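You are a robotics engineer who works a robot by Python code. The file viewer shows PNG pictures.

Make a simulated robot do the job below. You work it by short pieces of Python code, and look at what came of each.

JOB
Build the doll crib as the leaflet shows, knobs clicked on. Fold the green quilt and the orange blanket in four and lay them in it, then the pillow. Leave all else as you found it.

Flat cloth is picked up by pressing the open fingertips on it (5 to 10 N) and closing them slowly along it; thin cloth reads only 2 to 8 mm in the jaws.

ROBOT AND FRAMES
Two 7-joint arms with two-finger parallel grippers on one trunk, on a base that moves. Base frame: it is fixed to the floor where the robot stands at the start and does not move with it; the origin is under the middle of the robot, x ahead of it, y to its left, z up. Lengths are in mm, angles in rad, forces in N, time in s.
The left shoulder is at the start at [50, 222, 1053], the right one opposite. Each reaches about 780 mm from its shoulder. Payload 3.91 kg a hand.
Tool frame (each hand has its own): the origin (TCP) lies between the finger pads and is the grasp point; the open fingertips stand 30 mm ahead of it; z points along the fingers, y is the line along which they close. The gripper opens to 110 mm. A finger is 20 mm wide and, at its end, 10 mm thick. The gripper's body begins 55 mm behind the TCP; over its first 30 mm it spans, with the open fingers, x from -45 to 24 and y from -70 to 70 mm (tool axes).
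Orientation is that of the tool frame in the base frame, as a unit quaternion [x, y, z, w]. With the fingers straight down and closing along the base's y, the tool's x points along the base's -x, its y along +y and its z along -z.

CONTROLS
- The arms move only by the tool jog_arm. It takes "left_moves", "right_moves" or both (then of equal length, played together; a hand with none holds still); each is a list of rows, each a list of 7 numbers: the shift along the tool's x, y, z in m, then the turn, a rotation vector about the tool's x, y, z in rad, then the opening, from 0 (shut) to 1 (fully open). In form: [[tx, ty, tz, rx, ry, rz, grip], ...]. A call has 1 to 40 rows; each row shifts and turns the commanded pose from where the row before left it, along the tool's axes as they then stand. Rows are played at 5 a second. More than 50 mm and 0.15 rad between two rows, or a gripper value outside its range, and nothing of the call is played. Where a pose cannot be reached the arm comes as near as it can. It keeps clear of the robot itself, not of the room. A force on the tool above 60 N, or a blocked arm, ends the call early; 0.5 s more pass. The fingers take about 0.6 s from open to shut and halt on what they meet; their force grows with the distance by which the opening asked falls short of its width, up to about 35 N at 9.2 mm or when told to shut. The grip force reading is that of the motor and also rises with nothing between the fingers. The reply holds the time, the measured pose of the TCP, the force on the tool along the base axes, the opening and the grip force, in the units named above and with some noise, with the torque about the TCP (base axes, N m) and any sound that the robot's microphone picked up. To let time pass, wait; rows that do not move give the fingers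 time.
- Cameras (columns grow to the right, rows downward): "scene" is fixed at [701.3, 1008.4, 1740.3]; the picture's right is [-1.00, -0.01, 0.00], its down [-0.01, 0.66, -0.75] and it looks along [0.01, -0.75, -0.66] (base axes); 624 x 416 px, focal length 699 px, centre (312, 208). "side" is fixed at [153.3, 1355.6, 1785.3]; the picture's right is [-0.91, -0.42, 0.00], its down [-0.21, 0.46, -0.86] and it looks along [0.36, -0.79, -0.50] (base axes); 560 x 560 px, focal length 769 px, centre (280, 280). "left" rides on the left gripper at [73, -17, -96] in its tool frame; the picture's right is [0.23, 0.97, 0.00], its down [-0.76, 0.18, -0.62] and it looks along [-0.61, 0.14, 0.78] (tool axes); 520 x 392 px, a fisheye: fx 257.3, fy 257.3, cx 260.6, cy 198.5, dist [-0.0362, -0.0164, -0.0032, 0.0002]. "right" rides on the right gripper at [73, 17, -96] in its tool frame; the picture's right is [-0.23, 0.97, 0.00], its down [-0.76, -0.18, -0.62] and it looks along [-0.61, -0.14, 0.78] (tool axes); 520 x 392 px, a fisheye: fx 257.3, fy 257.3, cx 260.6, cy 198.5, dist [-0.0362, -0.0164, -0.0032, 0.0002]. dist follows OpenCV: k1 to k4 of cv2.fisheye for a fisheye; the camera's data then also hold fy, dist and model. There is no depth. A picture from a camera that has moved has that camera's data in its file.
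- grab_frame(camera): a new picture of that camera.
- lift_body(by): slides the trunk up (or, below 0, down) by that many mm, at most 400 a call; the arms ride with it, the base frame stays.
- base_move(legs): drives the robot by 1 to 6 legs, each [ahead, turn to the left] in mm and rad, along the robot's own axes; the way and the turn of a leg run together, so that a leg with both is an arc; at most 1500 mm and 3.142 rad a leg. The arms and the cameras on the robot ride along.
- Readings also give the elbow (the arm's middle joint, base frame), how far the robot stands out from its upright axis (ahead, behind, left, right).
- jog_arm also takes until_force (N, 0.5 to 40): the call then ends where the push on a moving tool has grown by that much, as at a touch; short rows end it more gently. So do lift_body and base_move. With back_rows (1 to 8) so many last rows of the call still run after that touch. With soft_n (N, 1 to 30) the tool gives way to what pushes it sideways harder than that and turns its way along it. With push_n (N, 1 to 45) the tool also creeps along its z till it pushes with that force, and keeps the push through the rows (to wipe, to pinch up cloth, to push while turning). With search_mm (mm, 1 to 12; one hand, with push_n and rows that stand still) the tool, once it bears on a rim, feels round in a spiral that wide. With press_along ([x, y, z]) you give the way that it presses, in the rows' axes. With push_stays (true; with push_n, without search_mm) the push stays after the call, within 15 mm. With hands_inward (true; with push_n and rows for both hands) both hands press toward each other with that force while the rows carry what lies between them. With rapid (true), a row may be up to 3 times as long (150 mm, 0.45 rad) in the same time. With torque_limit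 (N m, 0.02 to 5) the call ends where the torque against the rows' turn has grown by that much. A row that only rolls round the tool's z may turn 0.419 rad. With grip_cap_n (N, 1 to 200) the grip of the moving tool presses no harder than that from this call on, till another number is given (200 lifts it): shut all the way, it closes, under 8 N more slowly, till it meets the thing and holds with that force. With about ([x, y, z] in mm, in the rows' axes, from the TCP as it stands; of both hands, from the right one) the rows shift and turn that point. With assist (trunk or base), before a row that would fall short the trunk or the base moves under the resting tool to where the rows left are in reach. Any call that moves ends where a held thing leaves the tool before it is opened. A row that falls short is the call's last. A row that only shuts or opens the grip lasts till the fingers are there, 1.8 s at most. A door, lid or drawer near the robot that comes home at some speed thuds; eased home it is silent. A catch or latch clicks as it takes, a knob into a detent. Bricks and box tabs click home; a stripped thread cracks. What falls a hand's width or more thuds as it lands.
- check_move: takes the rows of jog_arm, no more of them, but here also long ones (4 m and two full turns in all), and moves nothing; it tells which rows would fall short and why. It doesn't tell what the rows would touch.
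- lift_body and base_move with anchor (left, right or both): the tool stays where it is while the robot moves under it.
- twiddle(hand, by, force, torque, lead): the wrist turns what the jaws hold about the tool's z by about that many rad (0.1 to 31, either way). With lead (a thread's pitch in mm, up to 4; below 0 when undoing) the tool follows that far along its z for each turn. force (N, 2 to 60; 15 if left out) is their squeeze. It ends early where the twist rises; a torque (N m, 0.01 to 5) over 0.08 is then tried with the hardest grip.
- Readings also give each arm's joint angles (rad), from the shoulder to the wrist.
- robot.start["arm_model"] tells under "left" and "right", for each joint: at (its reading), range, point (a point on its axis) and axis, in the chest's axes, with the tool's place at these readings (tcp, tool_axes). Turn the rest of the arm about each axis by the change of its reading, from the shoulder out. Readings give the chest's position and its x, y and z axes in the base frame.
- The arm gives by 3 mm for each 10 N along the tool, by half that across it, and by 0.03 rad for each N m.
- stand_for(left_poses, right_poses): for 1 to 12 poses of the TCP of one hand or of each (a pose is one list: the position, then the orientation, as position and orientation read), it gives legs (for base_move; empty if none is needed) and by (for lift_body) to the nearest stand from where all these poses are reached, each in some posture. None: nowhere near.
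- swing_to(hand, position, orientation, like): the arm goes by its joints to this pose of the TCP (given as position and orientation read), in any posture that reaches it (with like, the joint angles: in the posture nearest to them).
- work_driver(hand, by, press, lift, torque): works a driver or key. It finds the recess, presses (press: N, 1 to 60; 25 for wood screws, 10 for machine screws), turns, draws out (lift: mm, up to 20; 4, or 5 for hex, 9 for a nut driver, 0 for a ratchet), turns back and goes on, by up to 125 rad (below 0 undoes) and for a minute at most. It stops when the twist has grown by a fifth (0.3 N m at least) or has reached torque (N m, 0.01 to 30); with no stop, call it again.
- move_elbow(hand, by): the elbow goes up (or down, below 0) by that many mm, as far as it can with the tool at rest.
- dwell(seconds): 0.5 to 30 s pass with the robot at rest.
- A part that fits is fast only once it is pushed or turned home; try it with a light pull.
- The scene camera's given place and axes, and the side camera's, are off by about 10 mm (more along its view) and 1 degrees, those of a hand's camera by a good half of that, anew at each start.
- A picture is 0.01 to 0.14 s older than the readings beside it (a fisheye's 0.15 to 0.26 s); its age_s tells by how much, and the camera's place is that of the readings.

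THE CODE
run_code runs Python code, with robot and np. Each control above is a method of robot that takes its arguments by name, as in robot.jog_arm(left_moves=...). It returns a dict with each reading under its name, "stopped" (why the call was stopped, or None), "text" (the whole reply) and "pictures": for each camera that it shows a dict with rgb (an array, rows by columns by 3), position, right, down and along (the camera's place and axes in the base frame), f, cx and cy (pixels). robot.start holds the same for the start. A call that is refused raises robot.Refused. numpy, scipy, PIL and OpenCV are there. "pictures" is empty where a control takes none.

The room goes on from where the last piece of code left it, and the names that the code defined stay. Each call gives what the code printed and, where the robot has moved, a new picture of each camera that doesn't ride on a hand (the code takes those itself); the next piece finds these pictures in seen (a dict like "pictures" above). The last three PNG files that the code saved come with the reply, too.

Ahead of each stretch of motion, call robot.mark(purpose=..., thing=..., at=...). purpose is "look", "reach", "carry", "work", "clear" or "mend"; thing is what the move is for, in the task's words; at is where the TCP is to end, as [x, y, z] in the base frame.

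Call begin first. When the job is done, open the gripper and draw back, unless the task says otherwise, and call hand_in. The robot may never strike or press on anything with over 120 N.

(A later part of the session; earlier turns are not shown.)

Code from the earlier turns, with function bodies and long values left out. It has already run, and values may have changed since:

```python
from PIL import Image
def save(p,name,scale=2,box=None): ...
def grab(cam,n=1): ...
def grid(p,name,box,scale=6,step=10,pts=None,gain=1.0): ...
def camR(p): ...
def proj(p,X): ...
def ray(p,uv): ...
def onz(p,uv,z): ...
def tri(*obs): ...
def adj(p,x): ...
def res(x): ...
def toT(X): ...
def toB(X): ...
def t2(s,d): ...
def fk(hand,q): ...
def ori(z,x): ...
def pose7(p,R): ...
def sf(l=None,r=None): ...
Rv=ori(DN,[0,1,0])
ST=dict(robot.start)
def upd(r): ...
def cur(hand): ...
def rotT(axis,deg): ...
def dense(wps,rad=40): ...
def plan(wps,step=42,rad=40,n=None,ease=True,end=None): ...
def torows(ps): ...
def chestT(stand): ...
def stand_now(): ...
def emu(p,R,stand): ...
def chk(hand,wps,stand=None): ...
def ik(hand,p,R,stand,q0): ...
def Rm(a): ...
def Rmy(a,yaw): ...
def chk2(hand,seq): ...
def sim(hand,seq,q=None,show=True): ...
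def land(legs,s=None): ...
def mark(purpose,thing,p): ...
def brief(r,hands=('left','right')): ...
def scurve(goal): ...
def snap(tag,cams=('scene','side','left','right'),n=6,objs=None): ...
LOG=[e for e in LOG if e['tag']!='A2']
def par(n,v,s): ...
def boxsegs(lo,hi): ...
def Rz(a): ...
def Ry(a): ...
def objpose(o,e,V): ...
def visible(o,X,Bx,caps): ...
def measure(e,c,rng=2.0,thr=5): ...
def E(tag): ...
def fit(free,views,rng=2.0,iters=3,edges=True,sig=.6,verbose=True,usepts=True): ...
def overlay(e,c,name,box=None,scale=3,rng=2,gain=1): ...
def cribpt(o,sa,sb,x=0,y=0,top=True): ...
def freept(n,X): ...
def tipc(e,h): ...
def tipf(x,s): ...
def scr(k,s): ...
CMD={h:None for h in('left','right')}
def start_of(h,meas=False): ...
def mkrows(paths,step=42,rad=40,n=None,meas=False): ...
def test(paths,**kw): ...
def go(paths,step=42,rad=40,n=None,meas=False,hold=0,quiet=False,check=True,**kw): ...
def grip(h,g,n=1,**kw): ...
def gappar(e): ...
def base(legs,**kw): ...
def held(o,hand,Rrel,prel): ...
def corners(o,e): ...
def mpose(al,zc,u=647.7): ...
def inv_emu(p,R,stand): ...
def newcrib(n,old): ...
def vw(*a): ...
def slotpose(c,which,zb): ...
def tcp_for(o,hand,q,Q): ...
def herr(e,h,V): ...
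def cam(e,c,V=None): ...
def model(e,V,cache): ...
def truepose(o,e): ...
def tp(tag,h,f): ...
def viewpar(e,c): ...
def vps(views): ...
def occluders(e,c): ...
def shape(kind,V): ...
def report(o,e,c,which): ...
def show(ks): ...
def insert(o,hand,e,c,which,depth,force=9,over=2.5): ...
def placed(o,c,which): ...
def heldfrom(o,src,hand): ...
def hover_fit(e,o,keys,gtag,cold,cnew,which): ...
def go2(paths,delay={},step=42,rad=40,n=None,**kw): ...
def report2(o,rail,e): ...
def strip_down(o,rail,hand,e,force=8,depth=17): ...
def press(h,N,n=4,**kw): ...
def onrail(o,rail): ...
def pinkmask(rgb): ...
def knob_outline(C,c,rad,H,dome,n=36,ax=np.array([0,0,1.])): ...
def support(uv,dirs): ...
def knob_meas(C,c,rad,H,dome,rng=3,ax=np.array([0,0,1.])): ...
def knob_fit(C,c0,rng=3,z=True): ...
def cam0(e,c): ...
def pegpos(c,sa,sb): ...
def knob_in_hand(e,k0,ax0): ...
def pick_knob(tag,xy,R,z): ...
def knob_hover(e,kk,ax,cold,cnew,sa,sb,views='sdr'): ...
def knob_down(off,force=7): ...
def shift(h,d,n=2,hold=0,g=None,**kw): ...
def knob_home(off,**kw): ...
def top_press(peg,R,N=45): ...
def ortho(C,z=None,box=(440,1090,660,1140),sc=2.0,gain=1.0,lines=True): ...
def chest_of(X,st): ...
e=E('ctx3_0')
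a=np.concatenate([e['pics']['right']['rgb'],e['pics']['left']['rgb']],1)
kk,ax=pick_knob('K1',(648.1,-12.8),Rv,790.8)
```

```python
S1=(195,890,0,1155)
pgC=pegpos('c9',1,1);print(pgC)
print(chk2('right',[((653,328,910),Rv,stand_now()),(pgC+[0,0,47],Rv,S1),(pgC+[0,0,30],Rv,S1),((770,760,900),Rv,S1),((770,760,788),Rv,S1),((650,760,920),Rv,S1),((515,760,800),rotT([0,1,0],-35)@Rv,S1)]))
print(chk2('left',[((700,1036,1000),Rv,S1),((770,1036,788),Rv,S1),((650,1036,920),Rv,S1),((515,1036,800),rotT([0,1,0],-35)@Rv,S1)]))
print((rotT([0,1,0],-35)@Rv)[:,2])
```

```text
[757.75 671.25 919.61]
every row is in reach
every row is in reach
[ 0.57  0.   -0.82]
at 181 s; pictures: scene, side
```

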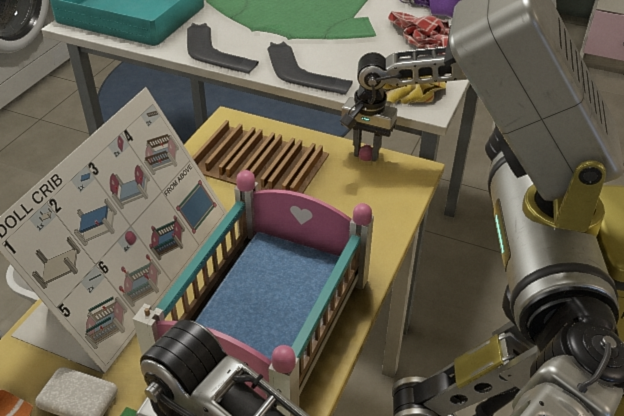

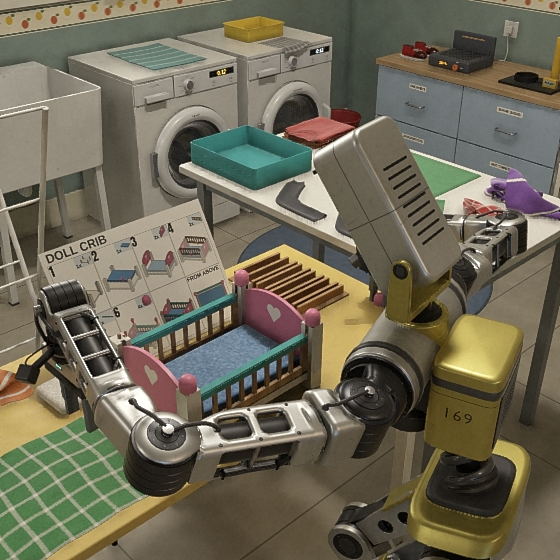

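```python
mark('carry','knob',pgC+[0,0,47])
r=upd(robot.lift_body(by=100));CMD['left']=CMD['right']=None;brief(r)
Rt=rotT([0,0,1],19)@Rv
r=go({'right':[((650,120,985),rotT([0,0,1],8)@Rv),((665,325,1020),Rt)]},meas=True)
print(stand_now())
u,v,h,z=stand_now()
ang=np.degrees(np.arctan2(890-v,195-u));d=np.hypot(890-v,195-u);print(ang,d)
```

```text
t 182.5 stopped: None
  left [ 537.6  879.7 1099.5] z [-0.009, -0.003, -1.0] x [0.0, 1.0, -0.003] F [-0.5  1.7  2.2] M [-0.18 -0.12 -0.01] gap 50.2 0.1 q [1.854, 0.983, -1.525, 1.48, 1.71, -1.871, -1.381]
  right [648.4 -12.3 890.3] z [-0.001, -0.002, -1.0] x [0.005, 1.0, -0.002] F [-1.1 -0.9 -0.6] M [ 0.12 -0.17  0.1 ] gap 31.7 35.4 q [1.817, 1.808, -1.997, 1.772, -1.667, 1.398, -1.248]
t 185.0 stopped: None
  right [ 664.1  325.2 1020.8] z [0.002, 0.004, -1.0] x [-0.327, 0.945, 0.003] F [-0.4 -0.7 -0.3] M [ 0.04 -0.13  0.04] gap 31.7 35.4 q [1.932, 0.949, -1.824, 1.944, -1.361, 1.531, -0.606]
  > right joints allow a turn about the tool's z of: [3.665, -2.269]
(np.float64(203.06371537348483), np.float64(405.59454816197456), np.float64(19.066146879062572), np.float64(1154.2999999999997))
90.9536932066436 484.47256400752576
at 185 s; pictures: scene, side
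```

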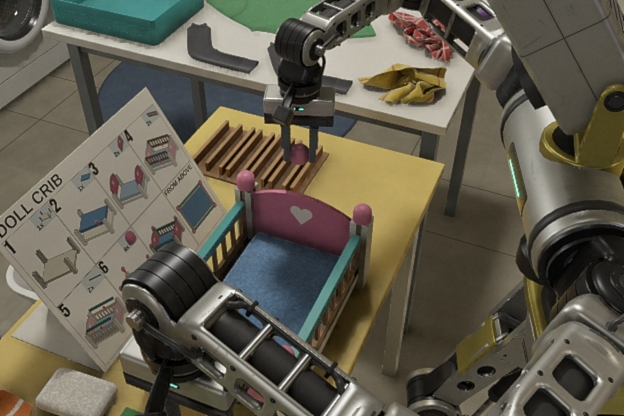

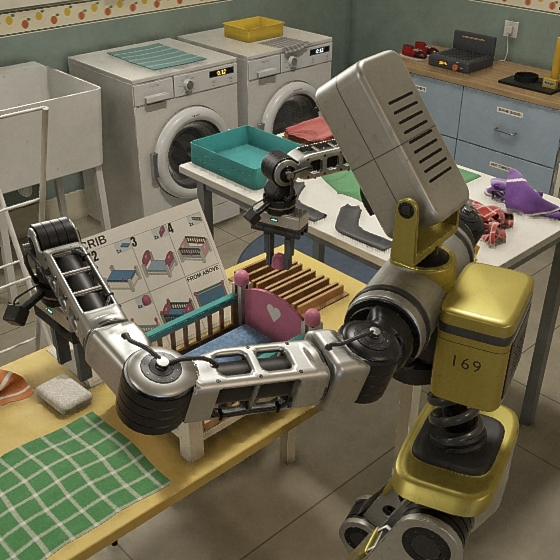

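```python
snap('predrive');e=E('predrive')
a=ortho(cam(e,'left'),z=0,box=(-900,1300,300,2200),sc=0.45,gain=1.8,lines=False)
Image.fromarray(a).save('o.png')
a=np.concatenate([e['pics']['right']['rgb'],e['pics']['left']['rgb']],1);a=np.clip(255*(a/255.)**(1/1.4),0,255).astype(np.uint8)
Image.fromarray(a).resize((1820,686)).save('h.png')
print([ (x['tag'],np.round(x['left'][0]),np.round(x['left'][1][:,0],1)) for x in LOG])
```

```text
[('start', array([ 301.,  269., 1028.]), array([-0.9, -0.4,  0. ])), ('A', array([ 597.,  683., 1027.]), array([-0.9, -0.4,  0. ])), ('m_pre', array([ 620.,  830., 1030.]), array([-0. ,  1. , -0.3])), ('m_grip', array([ 620.,  830., 1030.]), array([-0. ,  1. , -0.3])), ('m_up', array([ 620.,  830., 1030.]), array([-0. ,  1. , -0.3])), ('m_over', array([ 310.,  698., 1030.]), array([-0. ,  1. , -0.3])), ('m_down', array([ 310.,  698., 1030.]), array([-0. ,  1. , -0.3])), ('m_done', array([ 310.,  698., 1030.]), array([-0. ,  1. , -0.3])), ('h1_pre', array([ 644.,  837., 1030.]), array([ 0.1,  1. , -0.3])), ('h1_grip', array([ 645.,  837., 1030.]), array([ 0.1,  1. , -0.3])), ('h1_over', array([ 645.,  837., 1030.]), array([ 0.1,  1. , -0.3])), ('h1_in', array([ 645.,  837., 1030.]), array([ 0.1,  1. , -0.3])), ('h2_pre', array([ 645.,  837., 1030.]), array([ 0.1,  1. , -0.3])), ('h2_grip', array([ 645.,  837., 1030.]), array([ 0.1,  1. , -0.3])), ('h2_over', array([ 645.,  837., 1030.]), array([ 0.1,  1. , -0.3])), ('r1_pre', array([ 645.,  837., 1030.]), array([ 0.1,  1. , -0.3])), ('r1_grip', array([ 645.,  837., 1030.]), array([ 0.1,  1. , -0.3])), ('s2_pre', array([808., 540., 850.]), array([ 0.,  1., -0.])), ('s2_grip', array([808., 540., 790.]), array([0., 1., 0.])), ('r1_over', array([ 619.,  861., 1005.]), array([0., 1., 0.])), ('r2_pre',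 array([ 619.,  860., 1005.]), array([0., 1., 0.])), ('r2_grip', array([ 619.,  860., 1005.]), array([0., 1., 0.])), ('r2_over', array([ 525.,  826., 1005.]), array([0., 1., 0.])), ('s2_over', array([538., 505., 932.]), array([0., 1., 0.])), ('s2_in', array([538., 505., 912.]), array([-0.,  1.,  0.])), ('s1_grip', array([ 538.,  880., 1000.]), array([ 0.,  1., -0.])), ('s1_over', array([ 538.,  880., 1000.]), array([ 0.,  1., -0.])), ('k3_pre', array([ 538.,  880., 1000.]), array([ 0.,  1., -0.])), ('kA_over', array([ 538.,  880., 1000.]), array([ 0.,  1., -0.])), ('k2_pre', array([ 538.,  880., 1000.]), array([ 0.,  1., -0.])), ('kD_over', array([ 538.,  880., 1000.]), array([ 0.,  1., -0.])), ('kD_press', array([ 536.,  878., 1001.]), array([0., 1., 0.])), ('kD_pull', array([ 538.,  880., 1001.]), array([ 0.,  1., -0.])), ('kD_top', array([ 536.,  878., 1001.]), array([0., 1., 0.])), ('k4_pre', array([ 538.,  880., 1000.]), array([ 0.,  1., -0.])), ('kB_over', array([ 538.,  880., 1000.]), array([ 0.,  1., -0.])), ('k1_pre', array([ 538.,  880., 1000.]), array([ 0.,  1., -0.])), ('ctx3_0', array([ 538.,  880., 1000.]), array([ 0.,  1., -0.])), ('predrive', array([ 538.,  880., 1100.]), array([ 0.,  1., -0.]))]
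at 185 s; pictures: o.png, h.png
```

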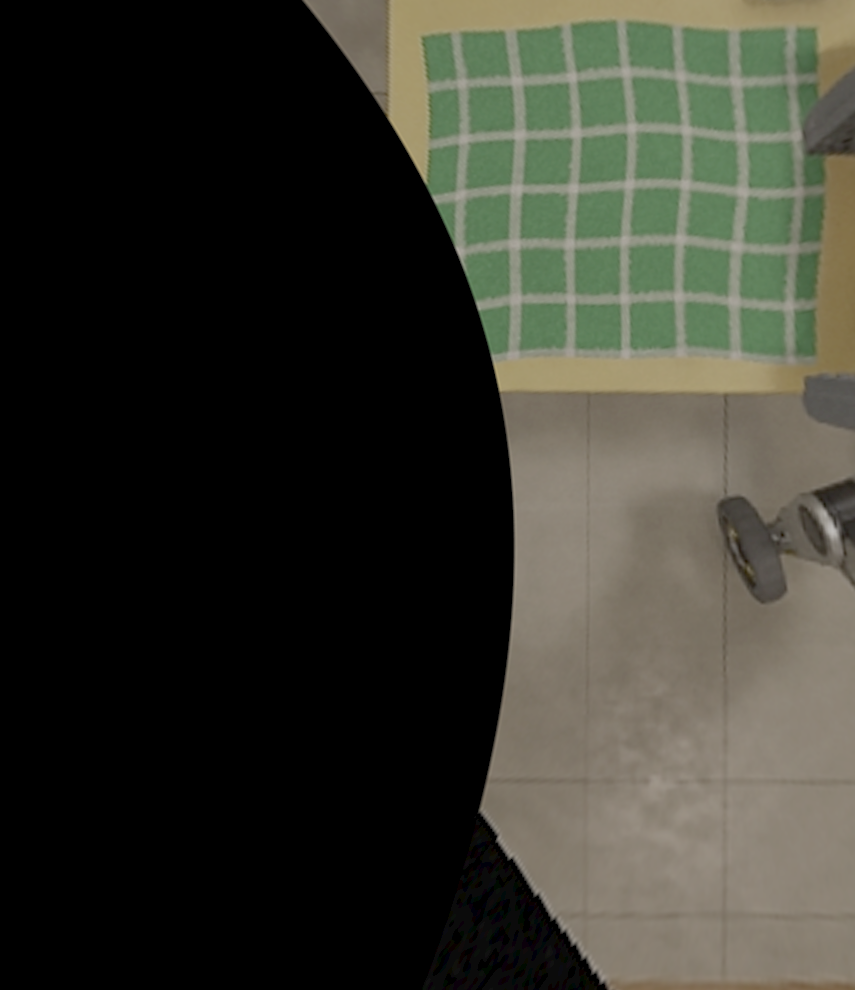

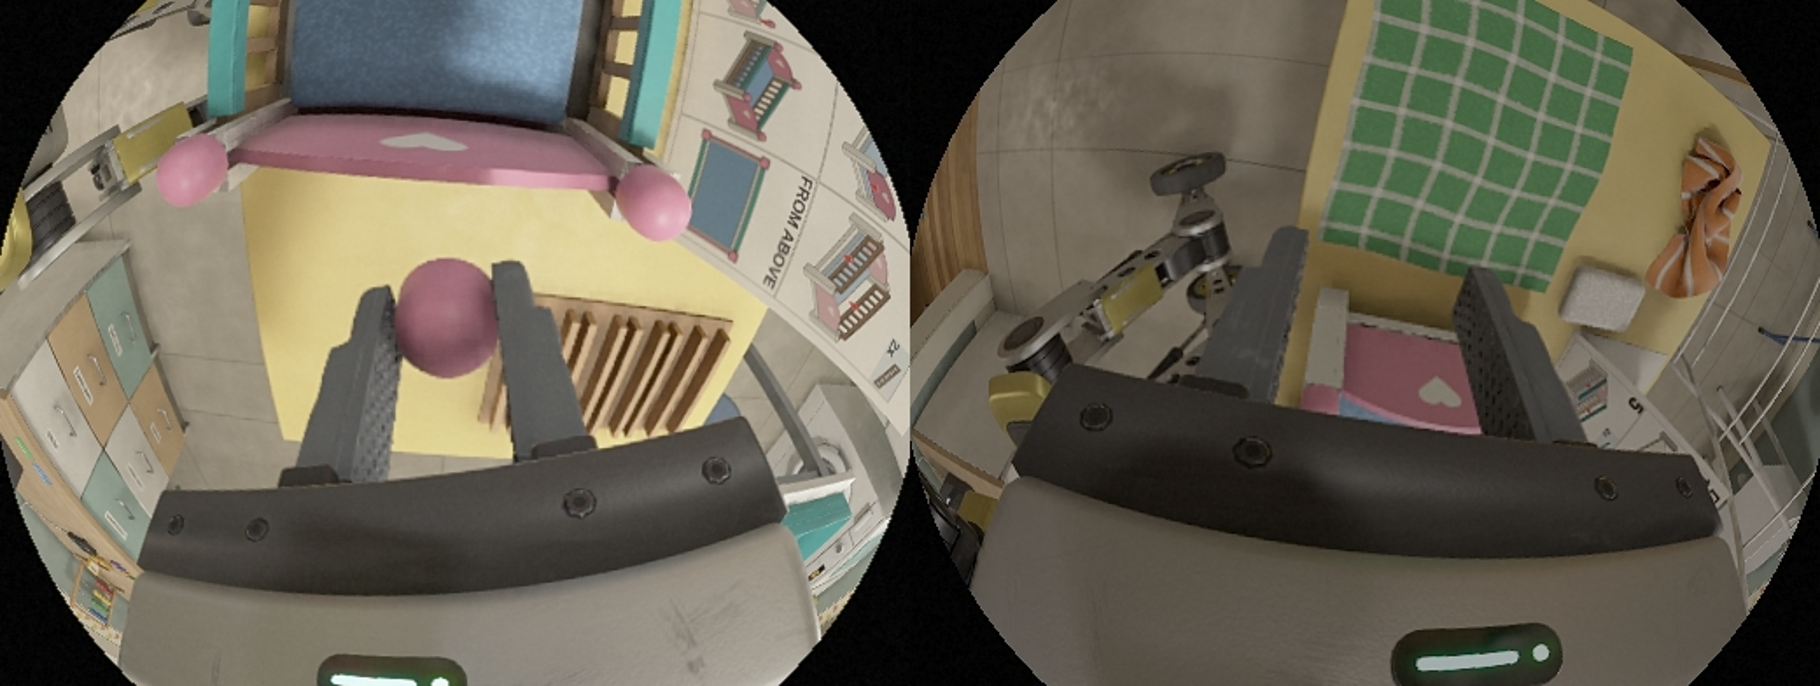

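```python
ims=[]
for t in ('start','A','m_over','m_pre'):
    a=E(t)['pics']['left']['rgb'];ims.append(np.clip(255*(a/255.)**(1/1.6),0,255).astype(np.uint8))
Image.fromarray(np.concatenate([np.concatenate(ims[:2],1),np.concatenate(ims[2:],1)],0)).resize((1560,1176)).save('h.png')
a=np.concatenate([ortho(cam(E(t),'left'),z=0,box=(-900,1300,300,2200),sc=0.3,gain=1.8,lines=False) for t in ('start','A','m_over')],1)
Image.fromarray(a).save('o.png')
```

```text
at 185 s; pictures: h.png, o.png
```

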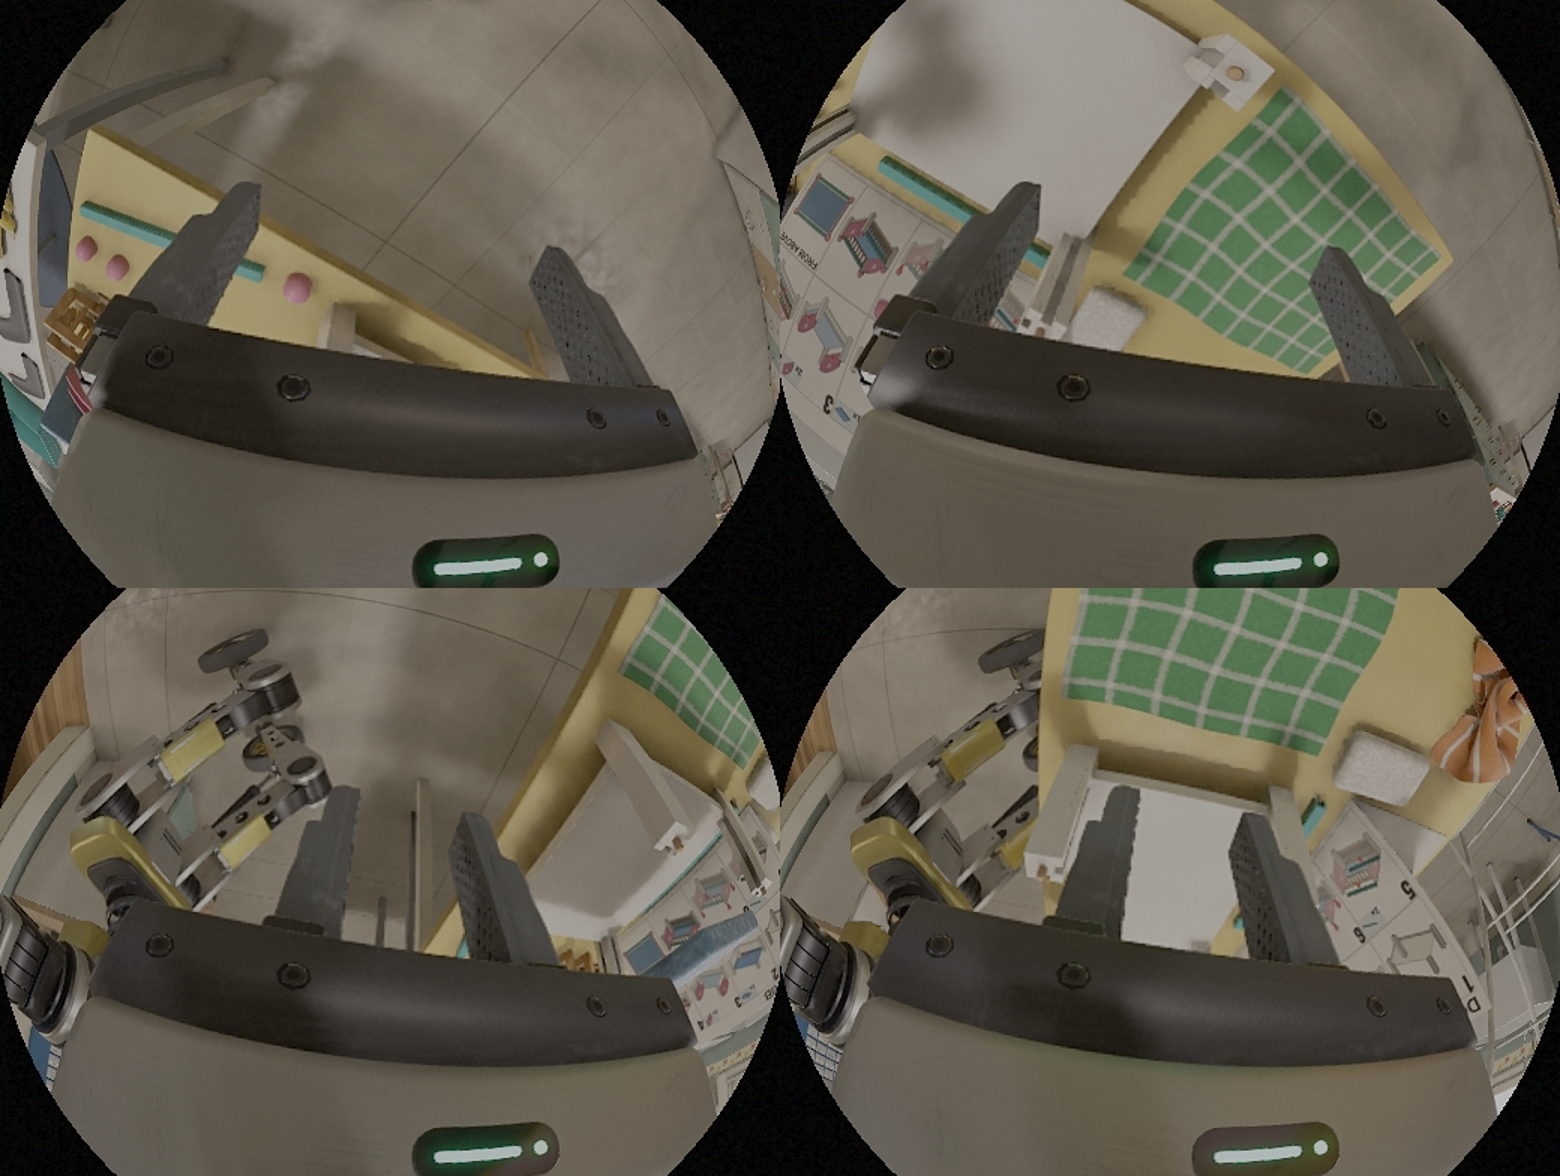

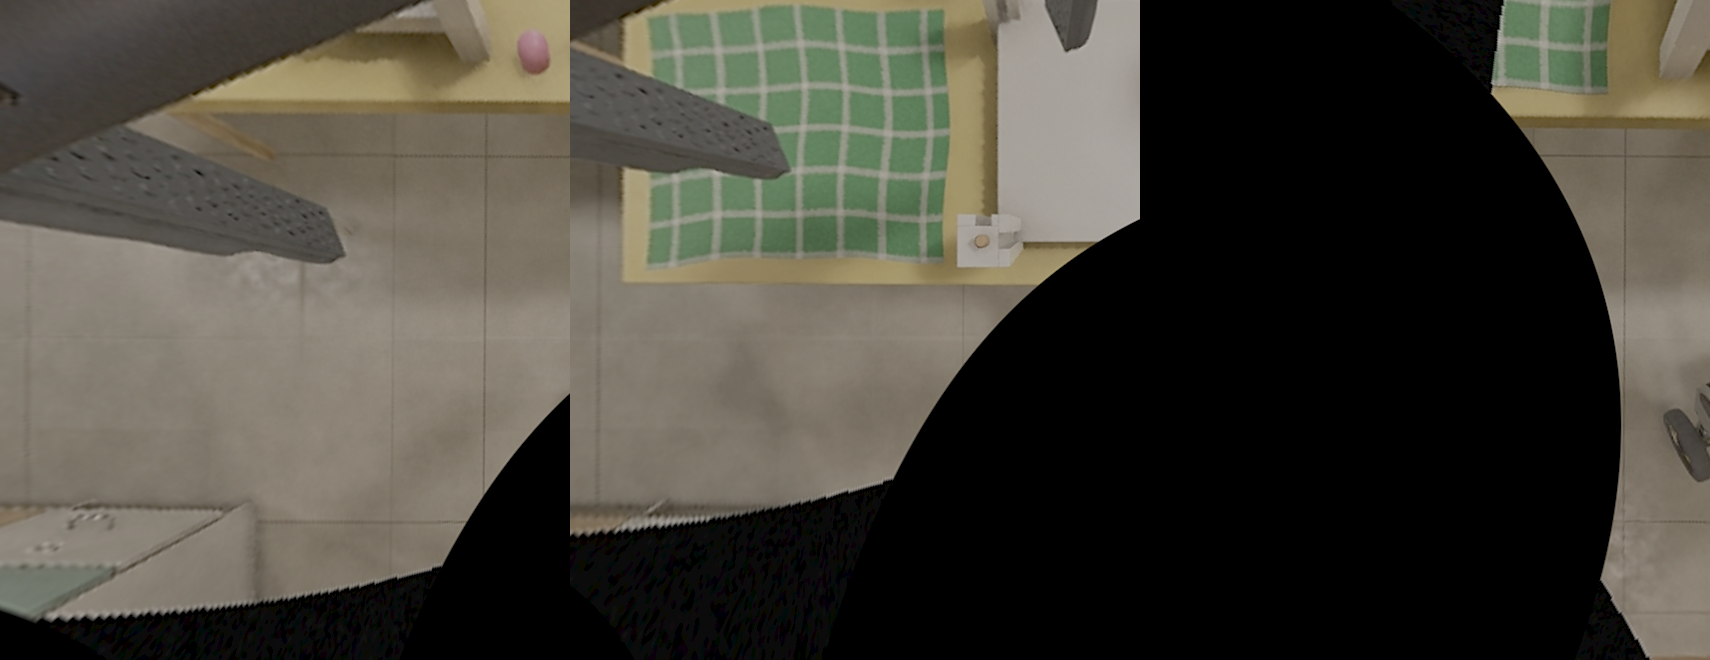

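```python
u,v,h,z=stand_now();ang=np.degrees(np.arctan2(890-v,200-u));d=np.hypot(890-v,200-u)
r=base([[0,float(np.radians(ang-h))],[float(d),0],[0,float(np.radians(-ang))]])
snap('S1');e=E('S1')
a=np.concatenate([e['pics']['right']['rgb'],e['pics']['left']['rgb']],1);a=np.clip(255*(a/255.)**(1/1.3),0,255).astype(np.uint8)
Image.fromarray(a).resize((1820,686)).save('h.png')
```

```text
t 194.8 stopped: None
  left [ 679.6 1228.3 1100.2] z [-0.008, -0.0, -1.0] x [0.337, 0.942, -0.003] F [1.5 0.6 1.8] M [0.   0.15 0.02] gap 50.2 0.0 q [1.848, 0.983, -1.522, 1.482, 1.709, -1.869, -1.381]
  right [ 611.   663.9 1021. ] z [0.006, 0.001, -1.0] x [0.005, 1.0, 0.001] F [ 0.2 -0.9 -0.2] M [ 0.19 -0.06  0.08] gap 31.7 34.8 q [1.93, 0.951, -1.82, 1.95, -1.365, 1.532, -0.606]
[ 204.8  894.7   -0.6 1154.3]
at 195 s; pictures: scene, side, h.png
```

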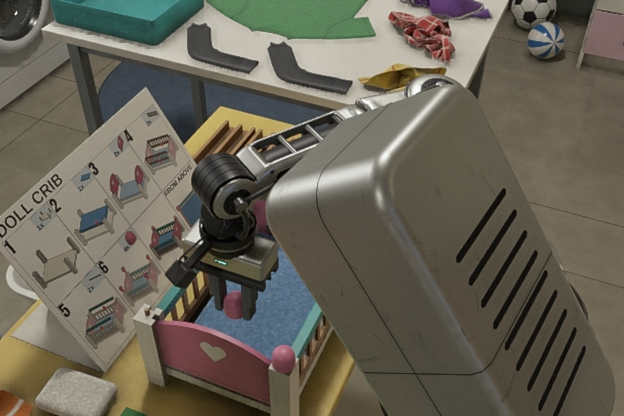

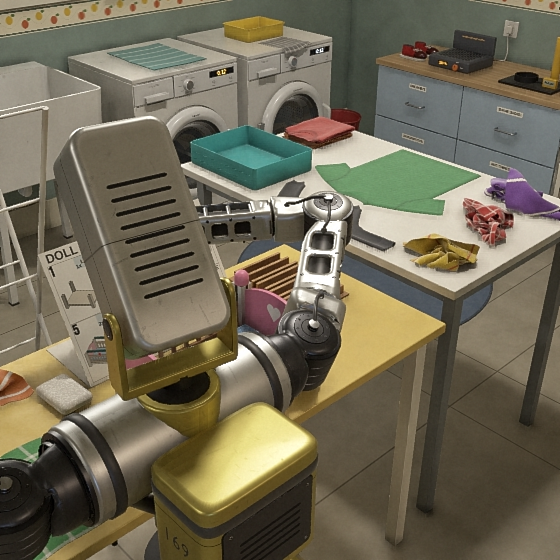

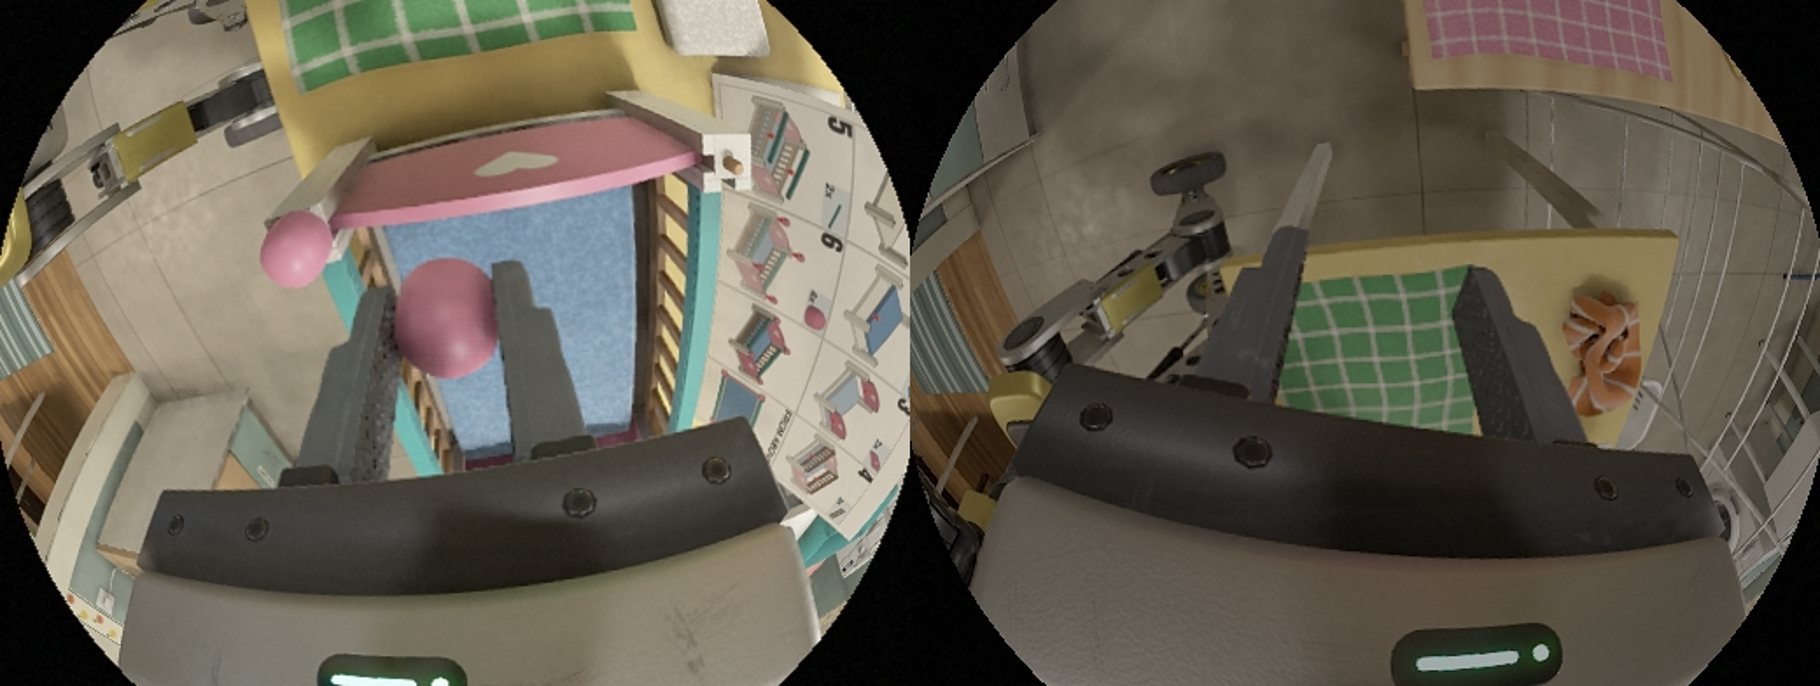

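```python
hov=pgC+[0,0,14]-Rv@kk
mark('carry','knob',hov)
r=go({'right':[(hov+[-25,0,35],Rv),(hov,Rv)],'left':[((770,1032,990),Rv,0.45)]},meas=True,step=36,hold=1)
snap('kC_over');e=E('kC_over')
off,_=knob_hover(e,kk,ax,'c9','c10',1,1,'sr')
a=np.concatenate([e['pics']['right']['rgb'],e['pics']['left']['rgb']],1);a=np.clip(255*(a/255.)**(1/1.3),0,255).astype(np.uint8)
Image.fromarray(a).resize((1820,686)).save('h.png')
overlay(e,'right','o.png',(120,20,440,300),4)
```

```text
t 196.8 stopped: None
  right [757.5 672.2 966.1] z [0.001, 0.002, -1.0] x [0.0, 1.0, 0.002] F [ 0.2 -0.3  0.8] M [-0.03  0.01  0.06] gap 31.7 34.9 q [1.707, 0.567, -1.81, 1.206, -1.403, 1.457, -0.967]
  left [ 770.5 1031.6  989.9] z [-0.001, -0.002, -1.0] x [0.005, 1.0, -0.002] F [0.7 1.5 2.6] M [-0.22  0.29  0.08] gap 50.2 0.1 q [1.623, 0.384, -1.574, 1.091, 1.607, -1.607, -0.857]
  > left joints allow a turn about the tool's z of: [2.094, -3.84]
  > right joints allow a turn about the tool's z of: [4.014, -1.92]
c10u=647.70, c10v=511.13, c10a=-0.06, kC_overright0=-0.72, kC_overright1=0.55, kC_overright2=0.93, kC_overright3=0.00, kC_overright4=0.10, kC_overright5=-0.05
knob in hand: model [-1.73  0.   32.8 ] seen [-1.04  0.   32.8 ] 14
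knob - peg [-1.14  0.4  14.62]
at 197 s; pictures: scene, side, h.png, o.png
```

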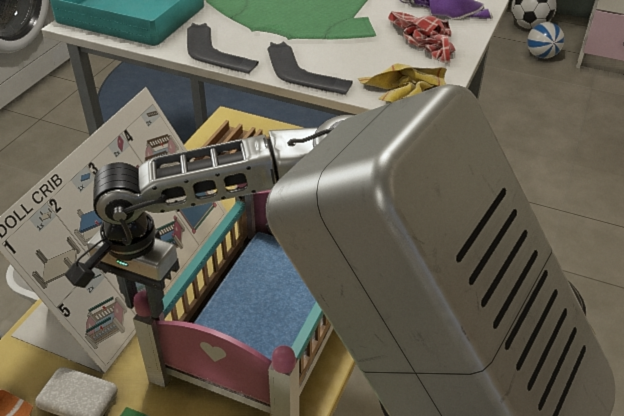

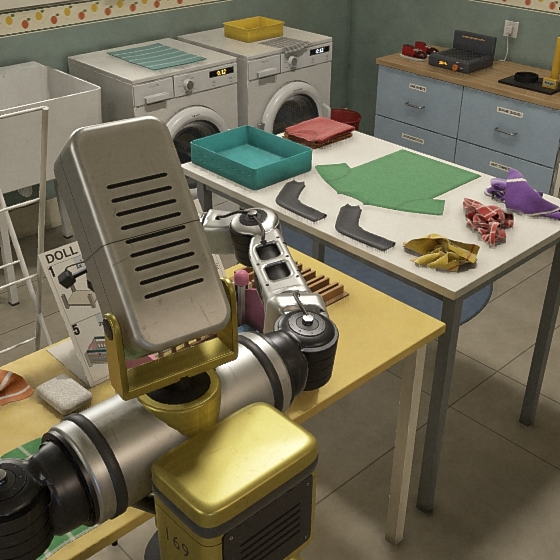

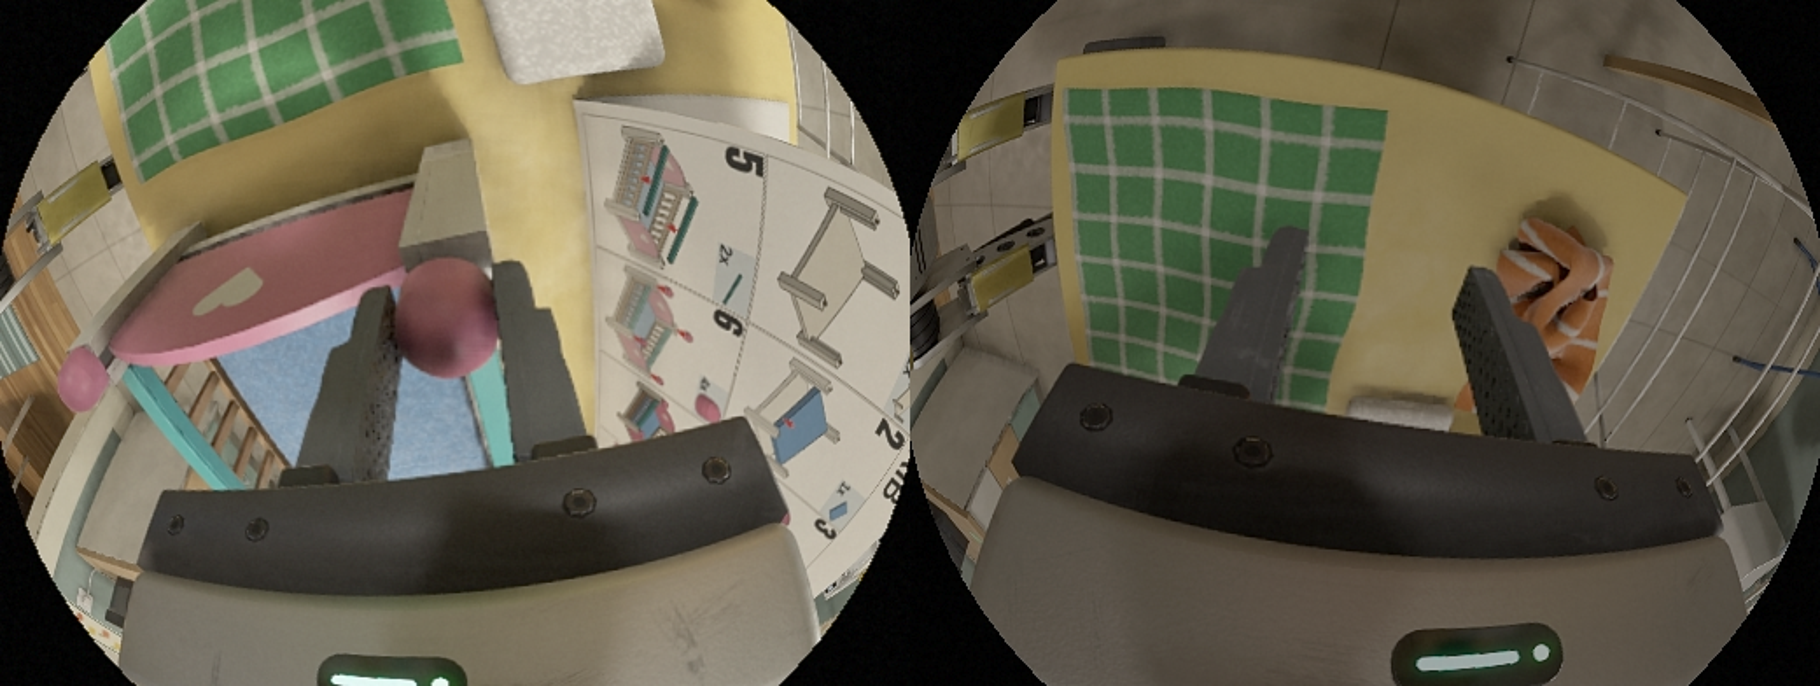

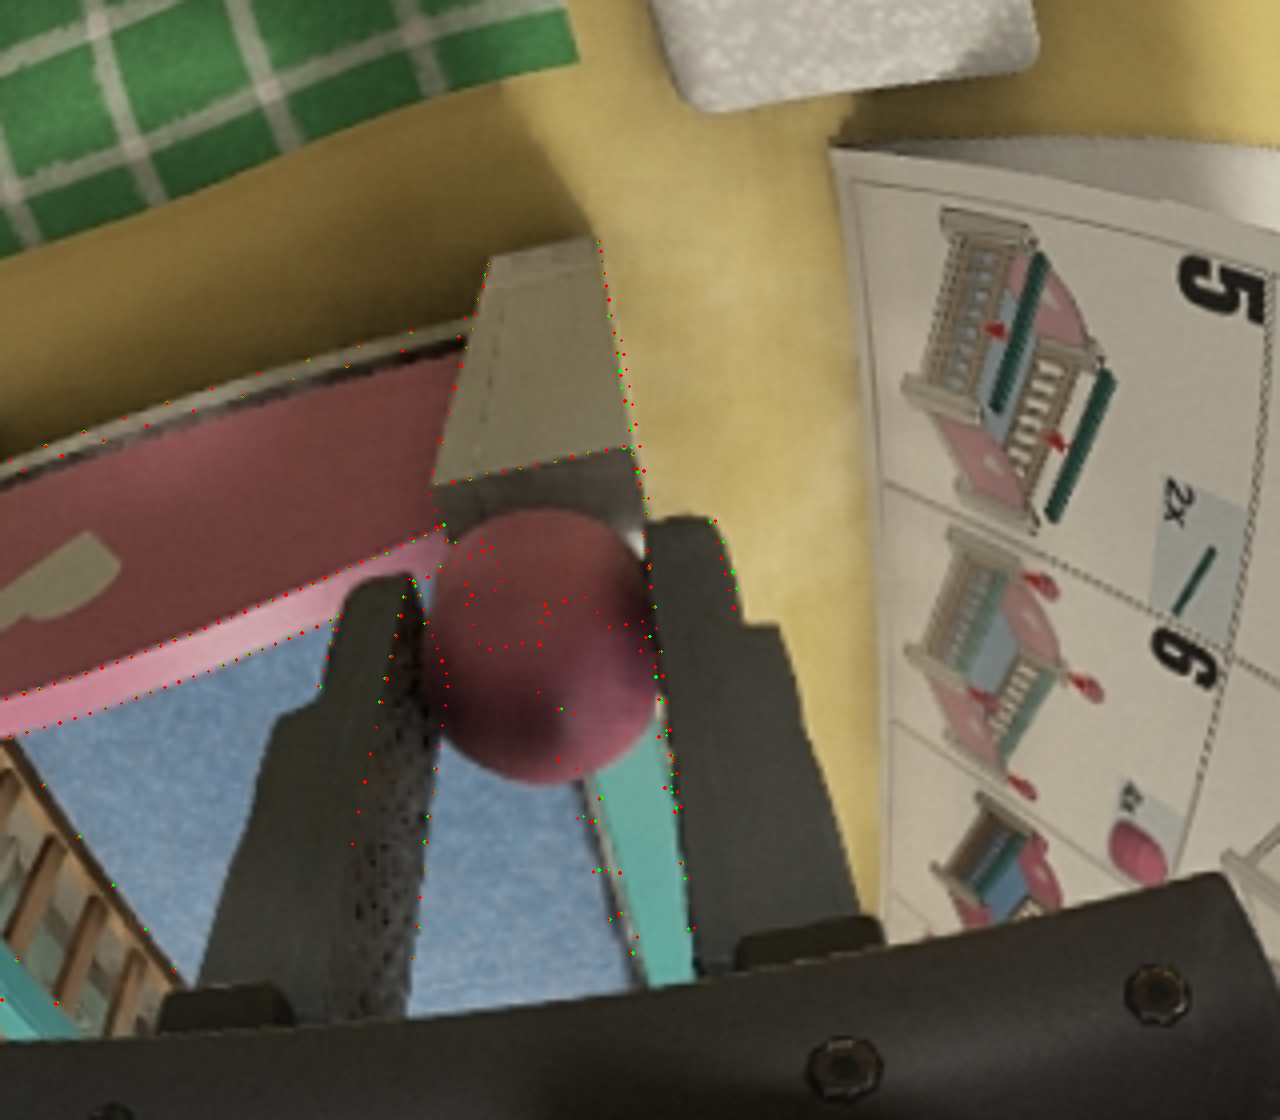

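```python
b=knob_down(off)
```

```text
t 198.8 stopped: None
  right [758.4 672.2 952. ] z [0.001, 0.002, -1.0] x [0.0, 1.0, 0.002] F [-2.2  0.3  4.6] M [-0.12 -0.11  0.17] gap 31.7 34.7 q [1.681, 0.564, -1.815, 1.199, -1.415, 1.431, -0.97]
  > right joints allow a turn about the tool's z of: [4.014, -1.92]
knob base over the post [-0.16  0.37  0.52]
at 199 s; pictures: scene, side
```

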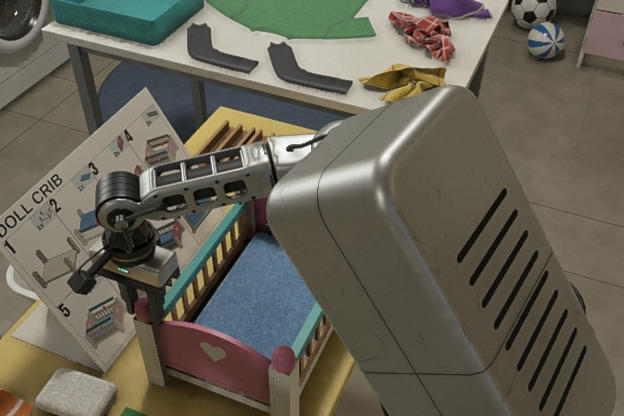

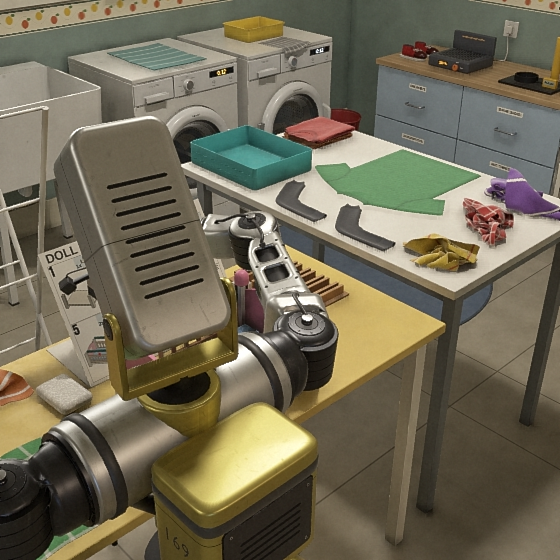

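```python
pgC=pegpos('c10',1,1)
mark('work','knob',pgC+[0,0,61])
r=top_press(pgC,Rv)
```

```text
t 199.4 stopped: None
  right [758.4 672.2 949.8] z [0.002, -0.001, -1.0] x [0.0, 1.0, -0.001] F [-0.1 -0.1  0.4] M [-0.02  0.05  0.22] gap 46.6 0.1 q [1.677, 0.564, -1.817, 1.201, -1.417, 1.428, -0.969]
  > right joints allow a turn about the tool's z of: [4.014, -1.92]
t 201.9 stopped: None
  right [758.5 671.1 980. ] z [-0.001, -0.002, -1.0] x [0.0, 1.0, -0.002] F [ 1.2 -0.2  6. ] M [-0.13  0.31  0.23] gap 0.0 27.2 q [1.744, 0.56, -1.827, 1.19, -1.374, 1.477, -0.979]
  > right joints allow a turn about the tool's z of: [4.014, -1.92]
t 203.0 stopped: None
  right [757.8 671.  978.9] z [0.013, -0.002, -1.0] x [0.0, 1.0, -0.002] F [-4.1 -4.7 40.6] M [-0.25  0.23  0.19] gap 0.0 27.5 q [1.735, 0.564, -1.824, 1.194, -1.388, 1.463, -0.976]
  > right joints allow a turn about the tool's z of: [4.014, -1.92]
  > heard: snap
sank 1.1
at 203 s; pictures: scene, side
```

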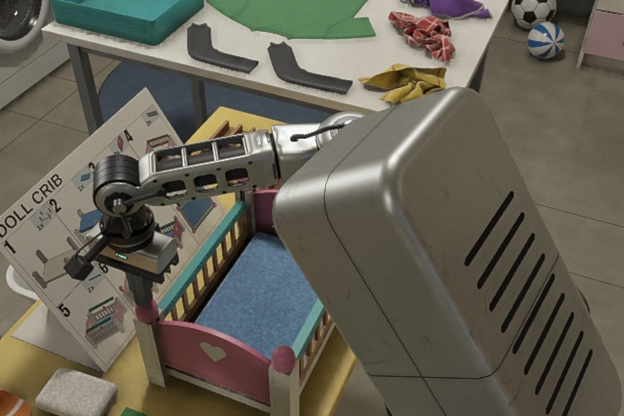

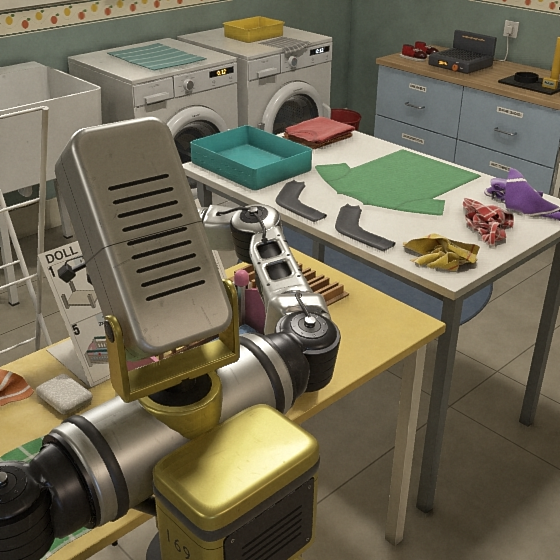

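```python
bx=(460,1080,680,1120)
A=[ortho(cam(E(t),c),z=760,box=bx,sc=1.6,gain=g) for t,c,g in (('predrive','left',1.5),('kC_over','left',1.5))]
Image.fromarray(np.concatenate(A,1)).save('o.png')
A=[ortho(cam(E(t),c),z=760,box=bx,sc=1.6,gain=g) for t,c,g in (('S1','left',1.5),('kC_over','right',1.))]
Image.fromarray(np.concatenate(A,1)).save('o2.png')
```

```text
at 203 s; pictures: o.png, o2.png
```

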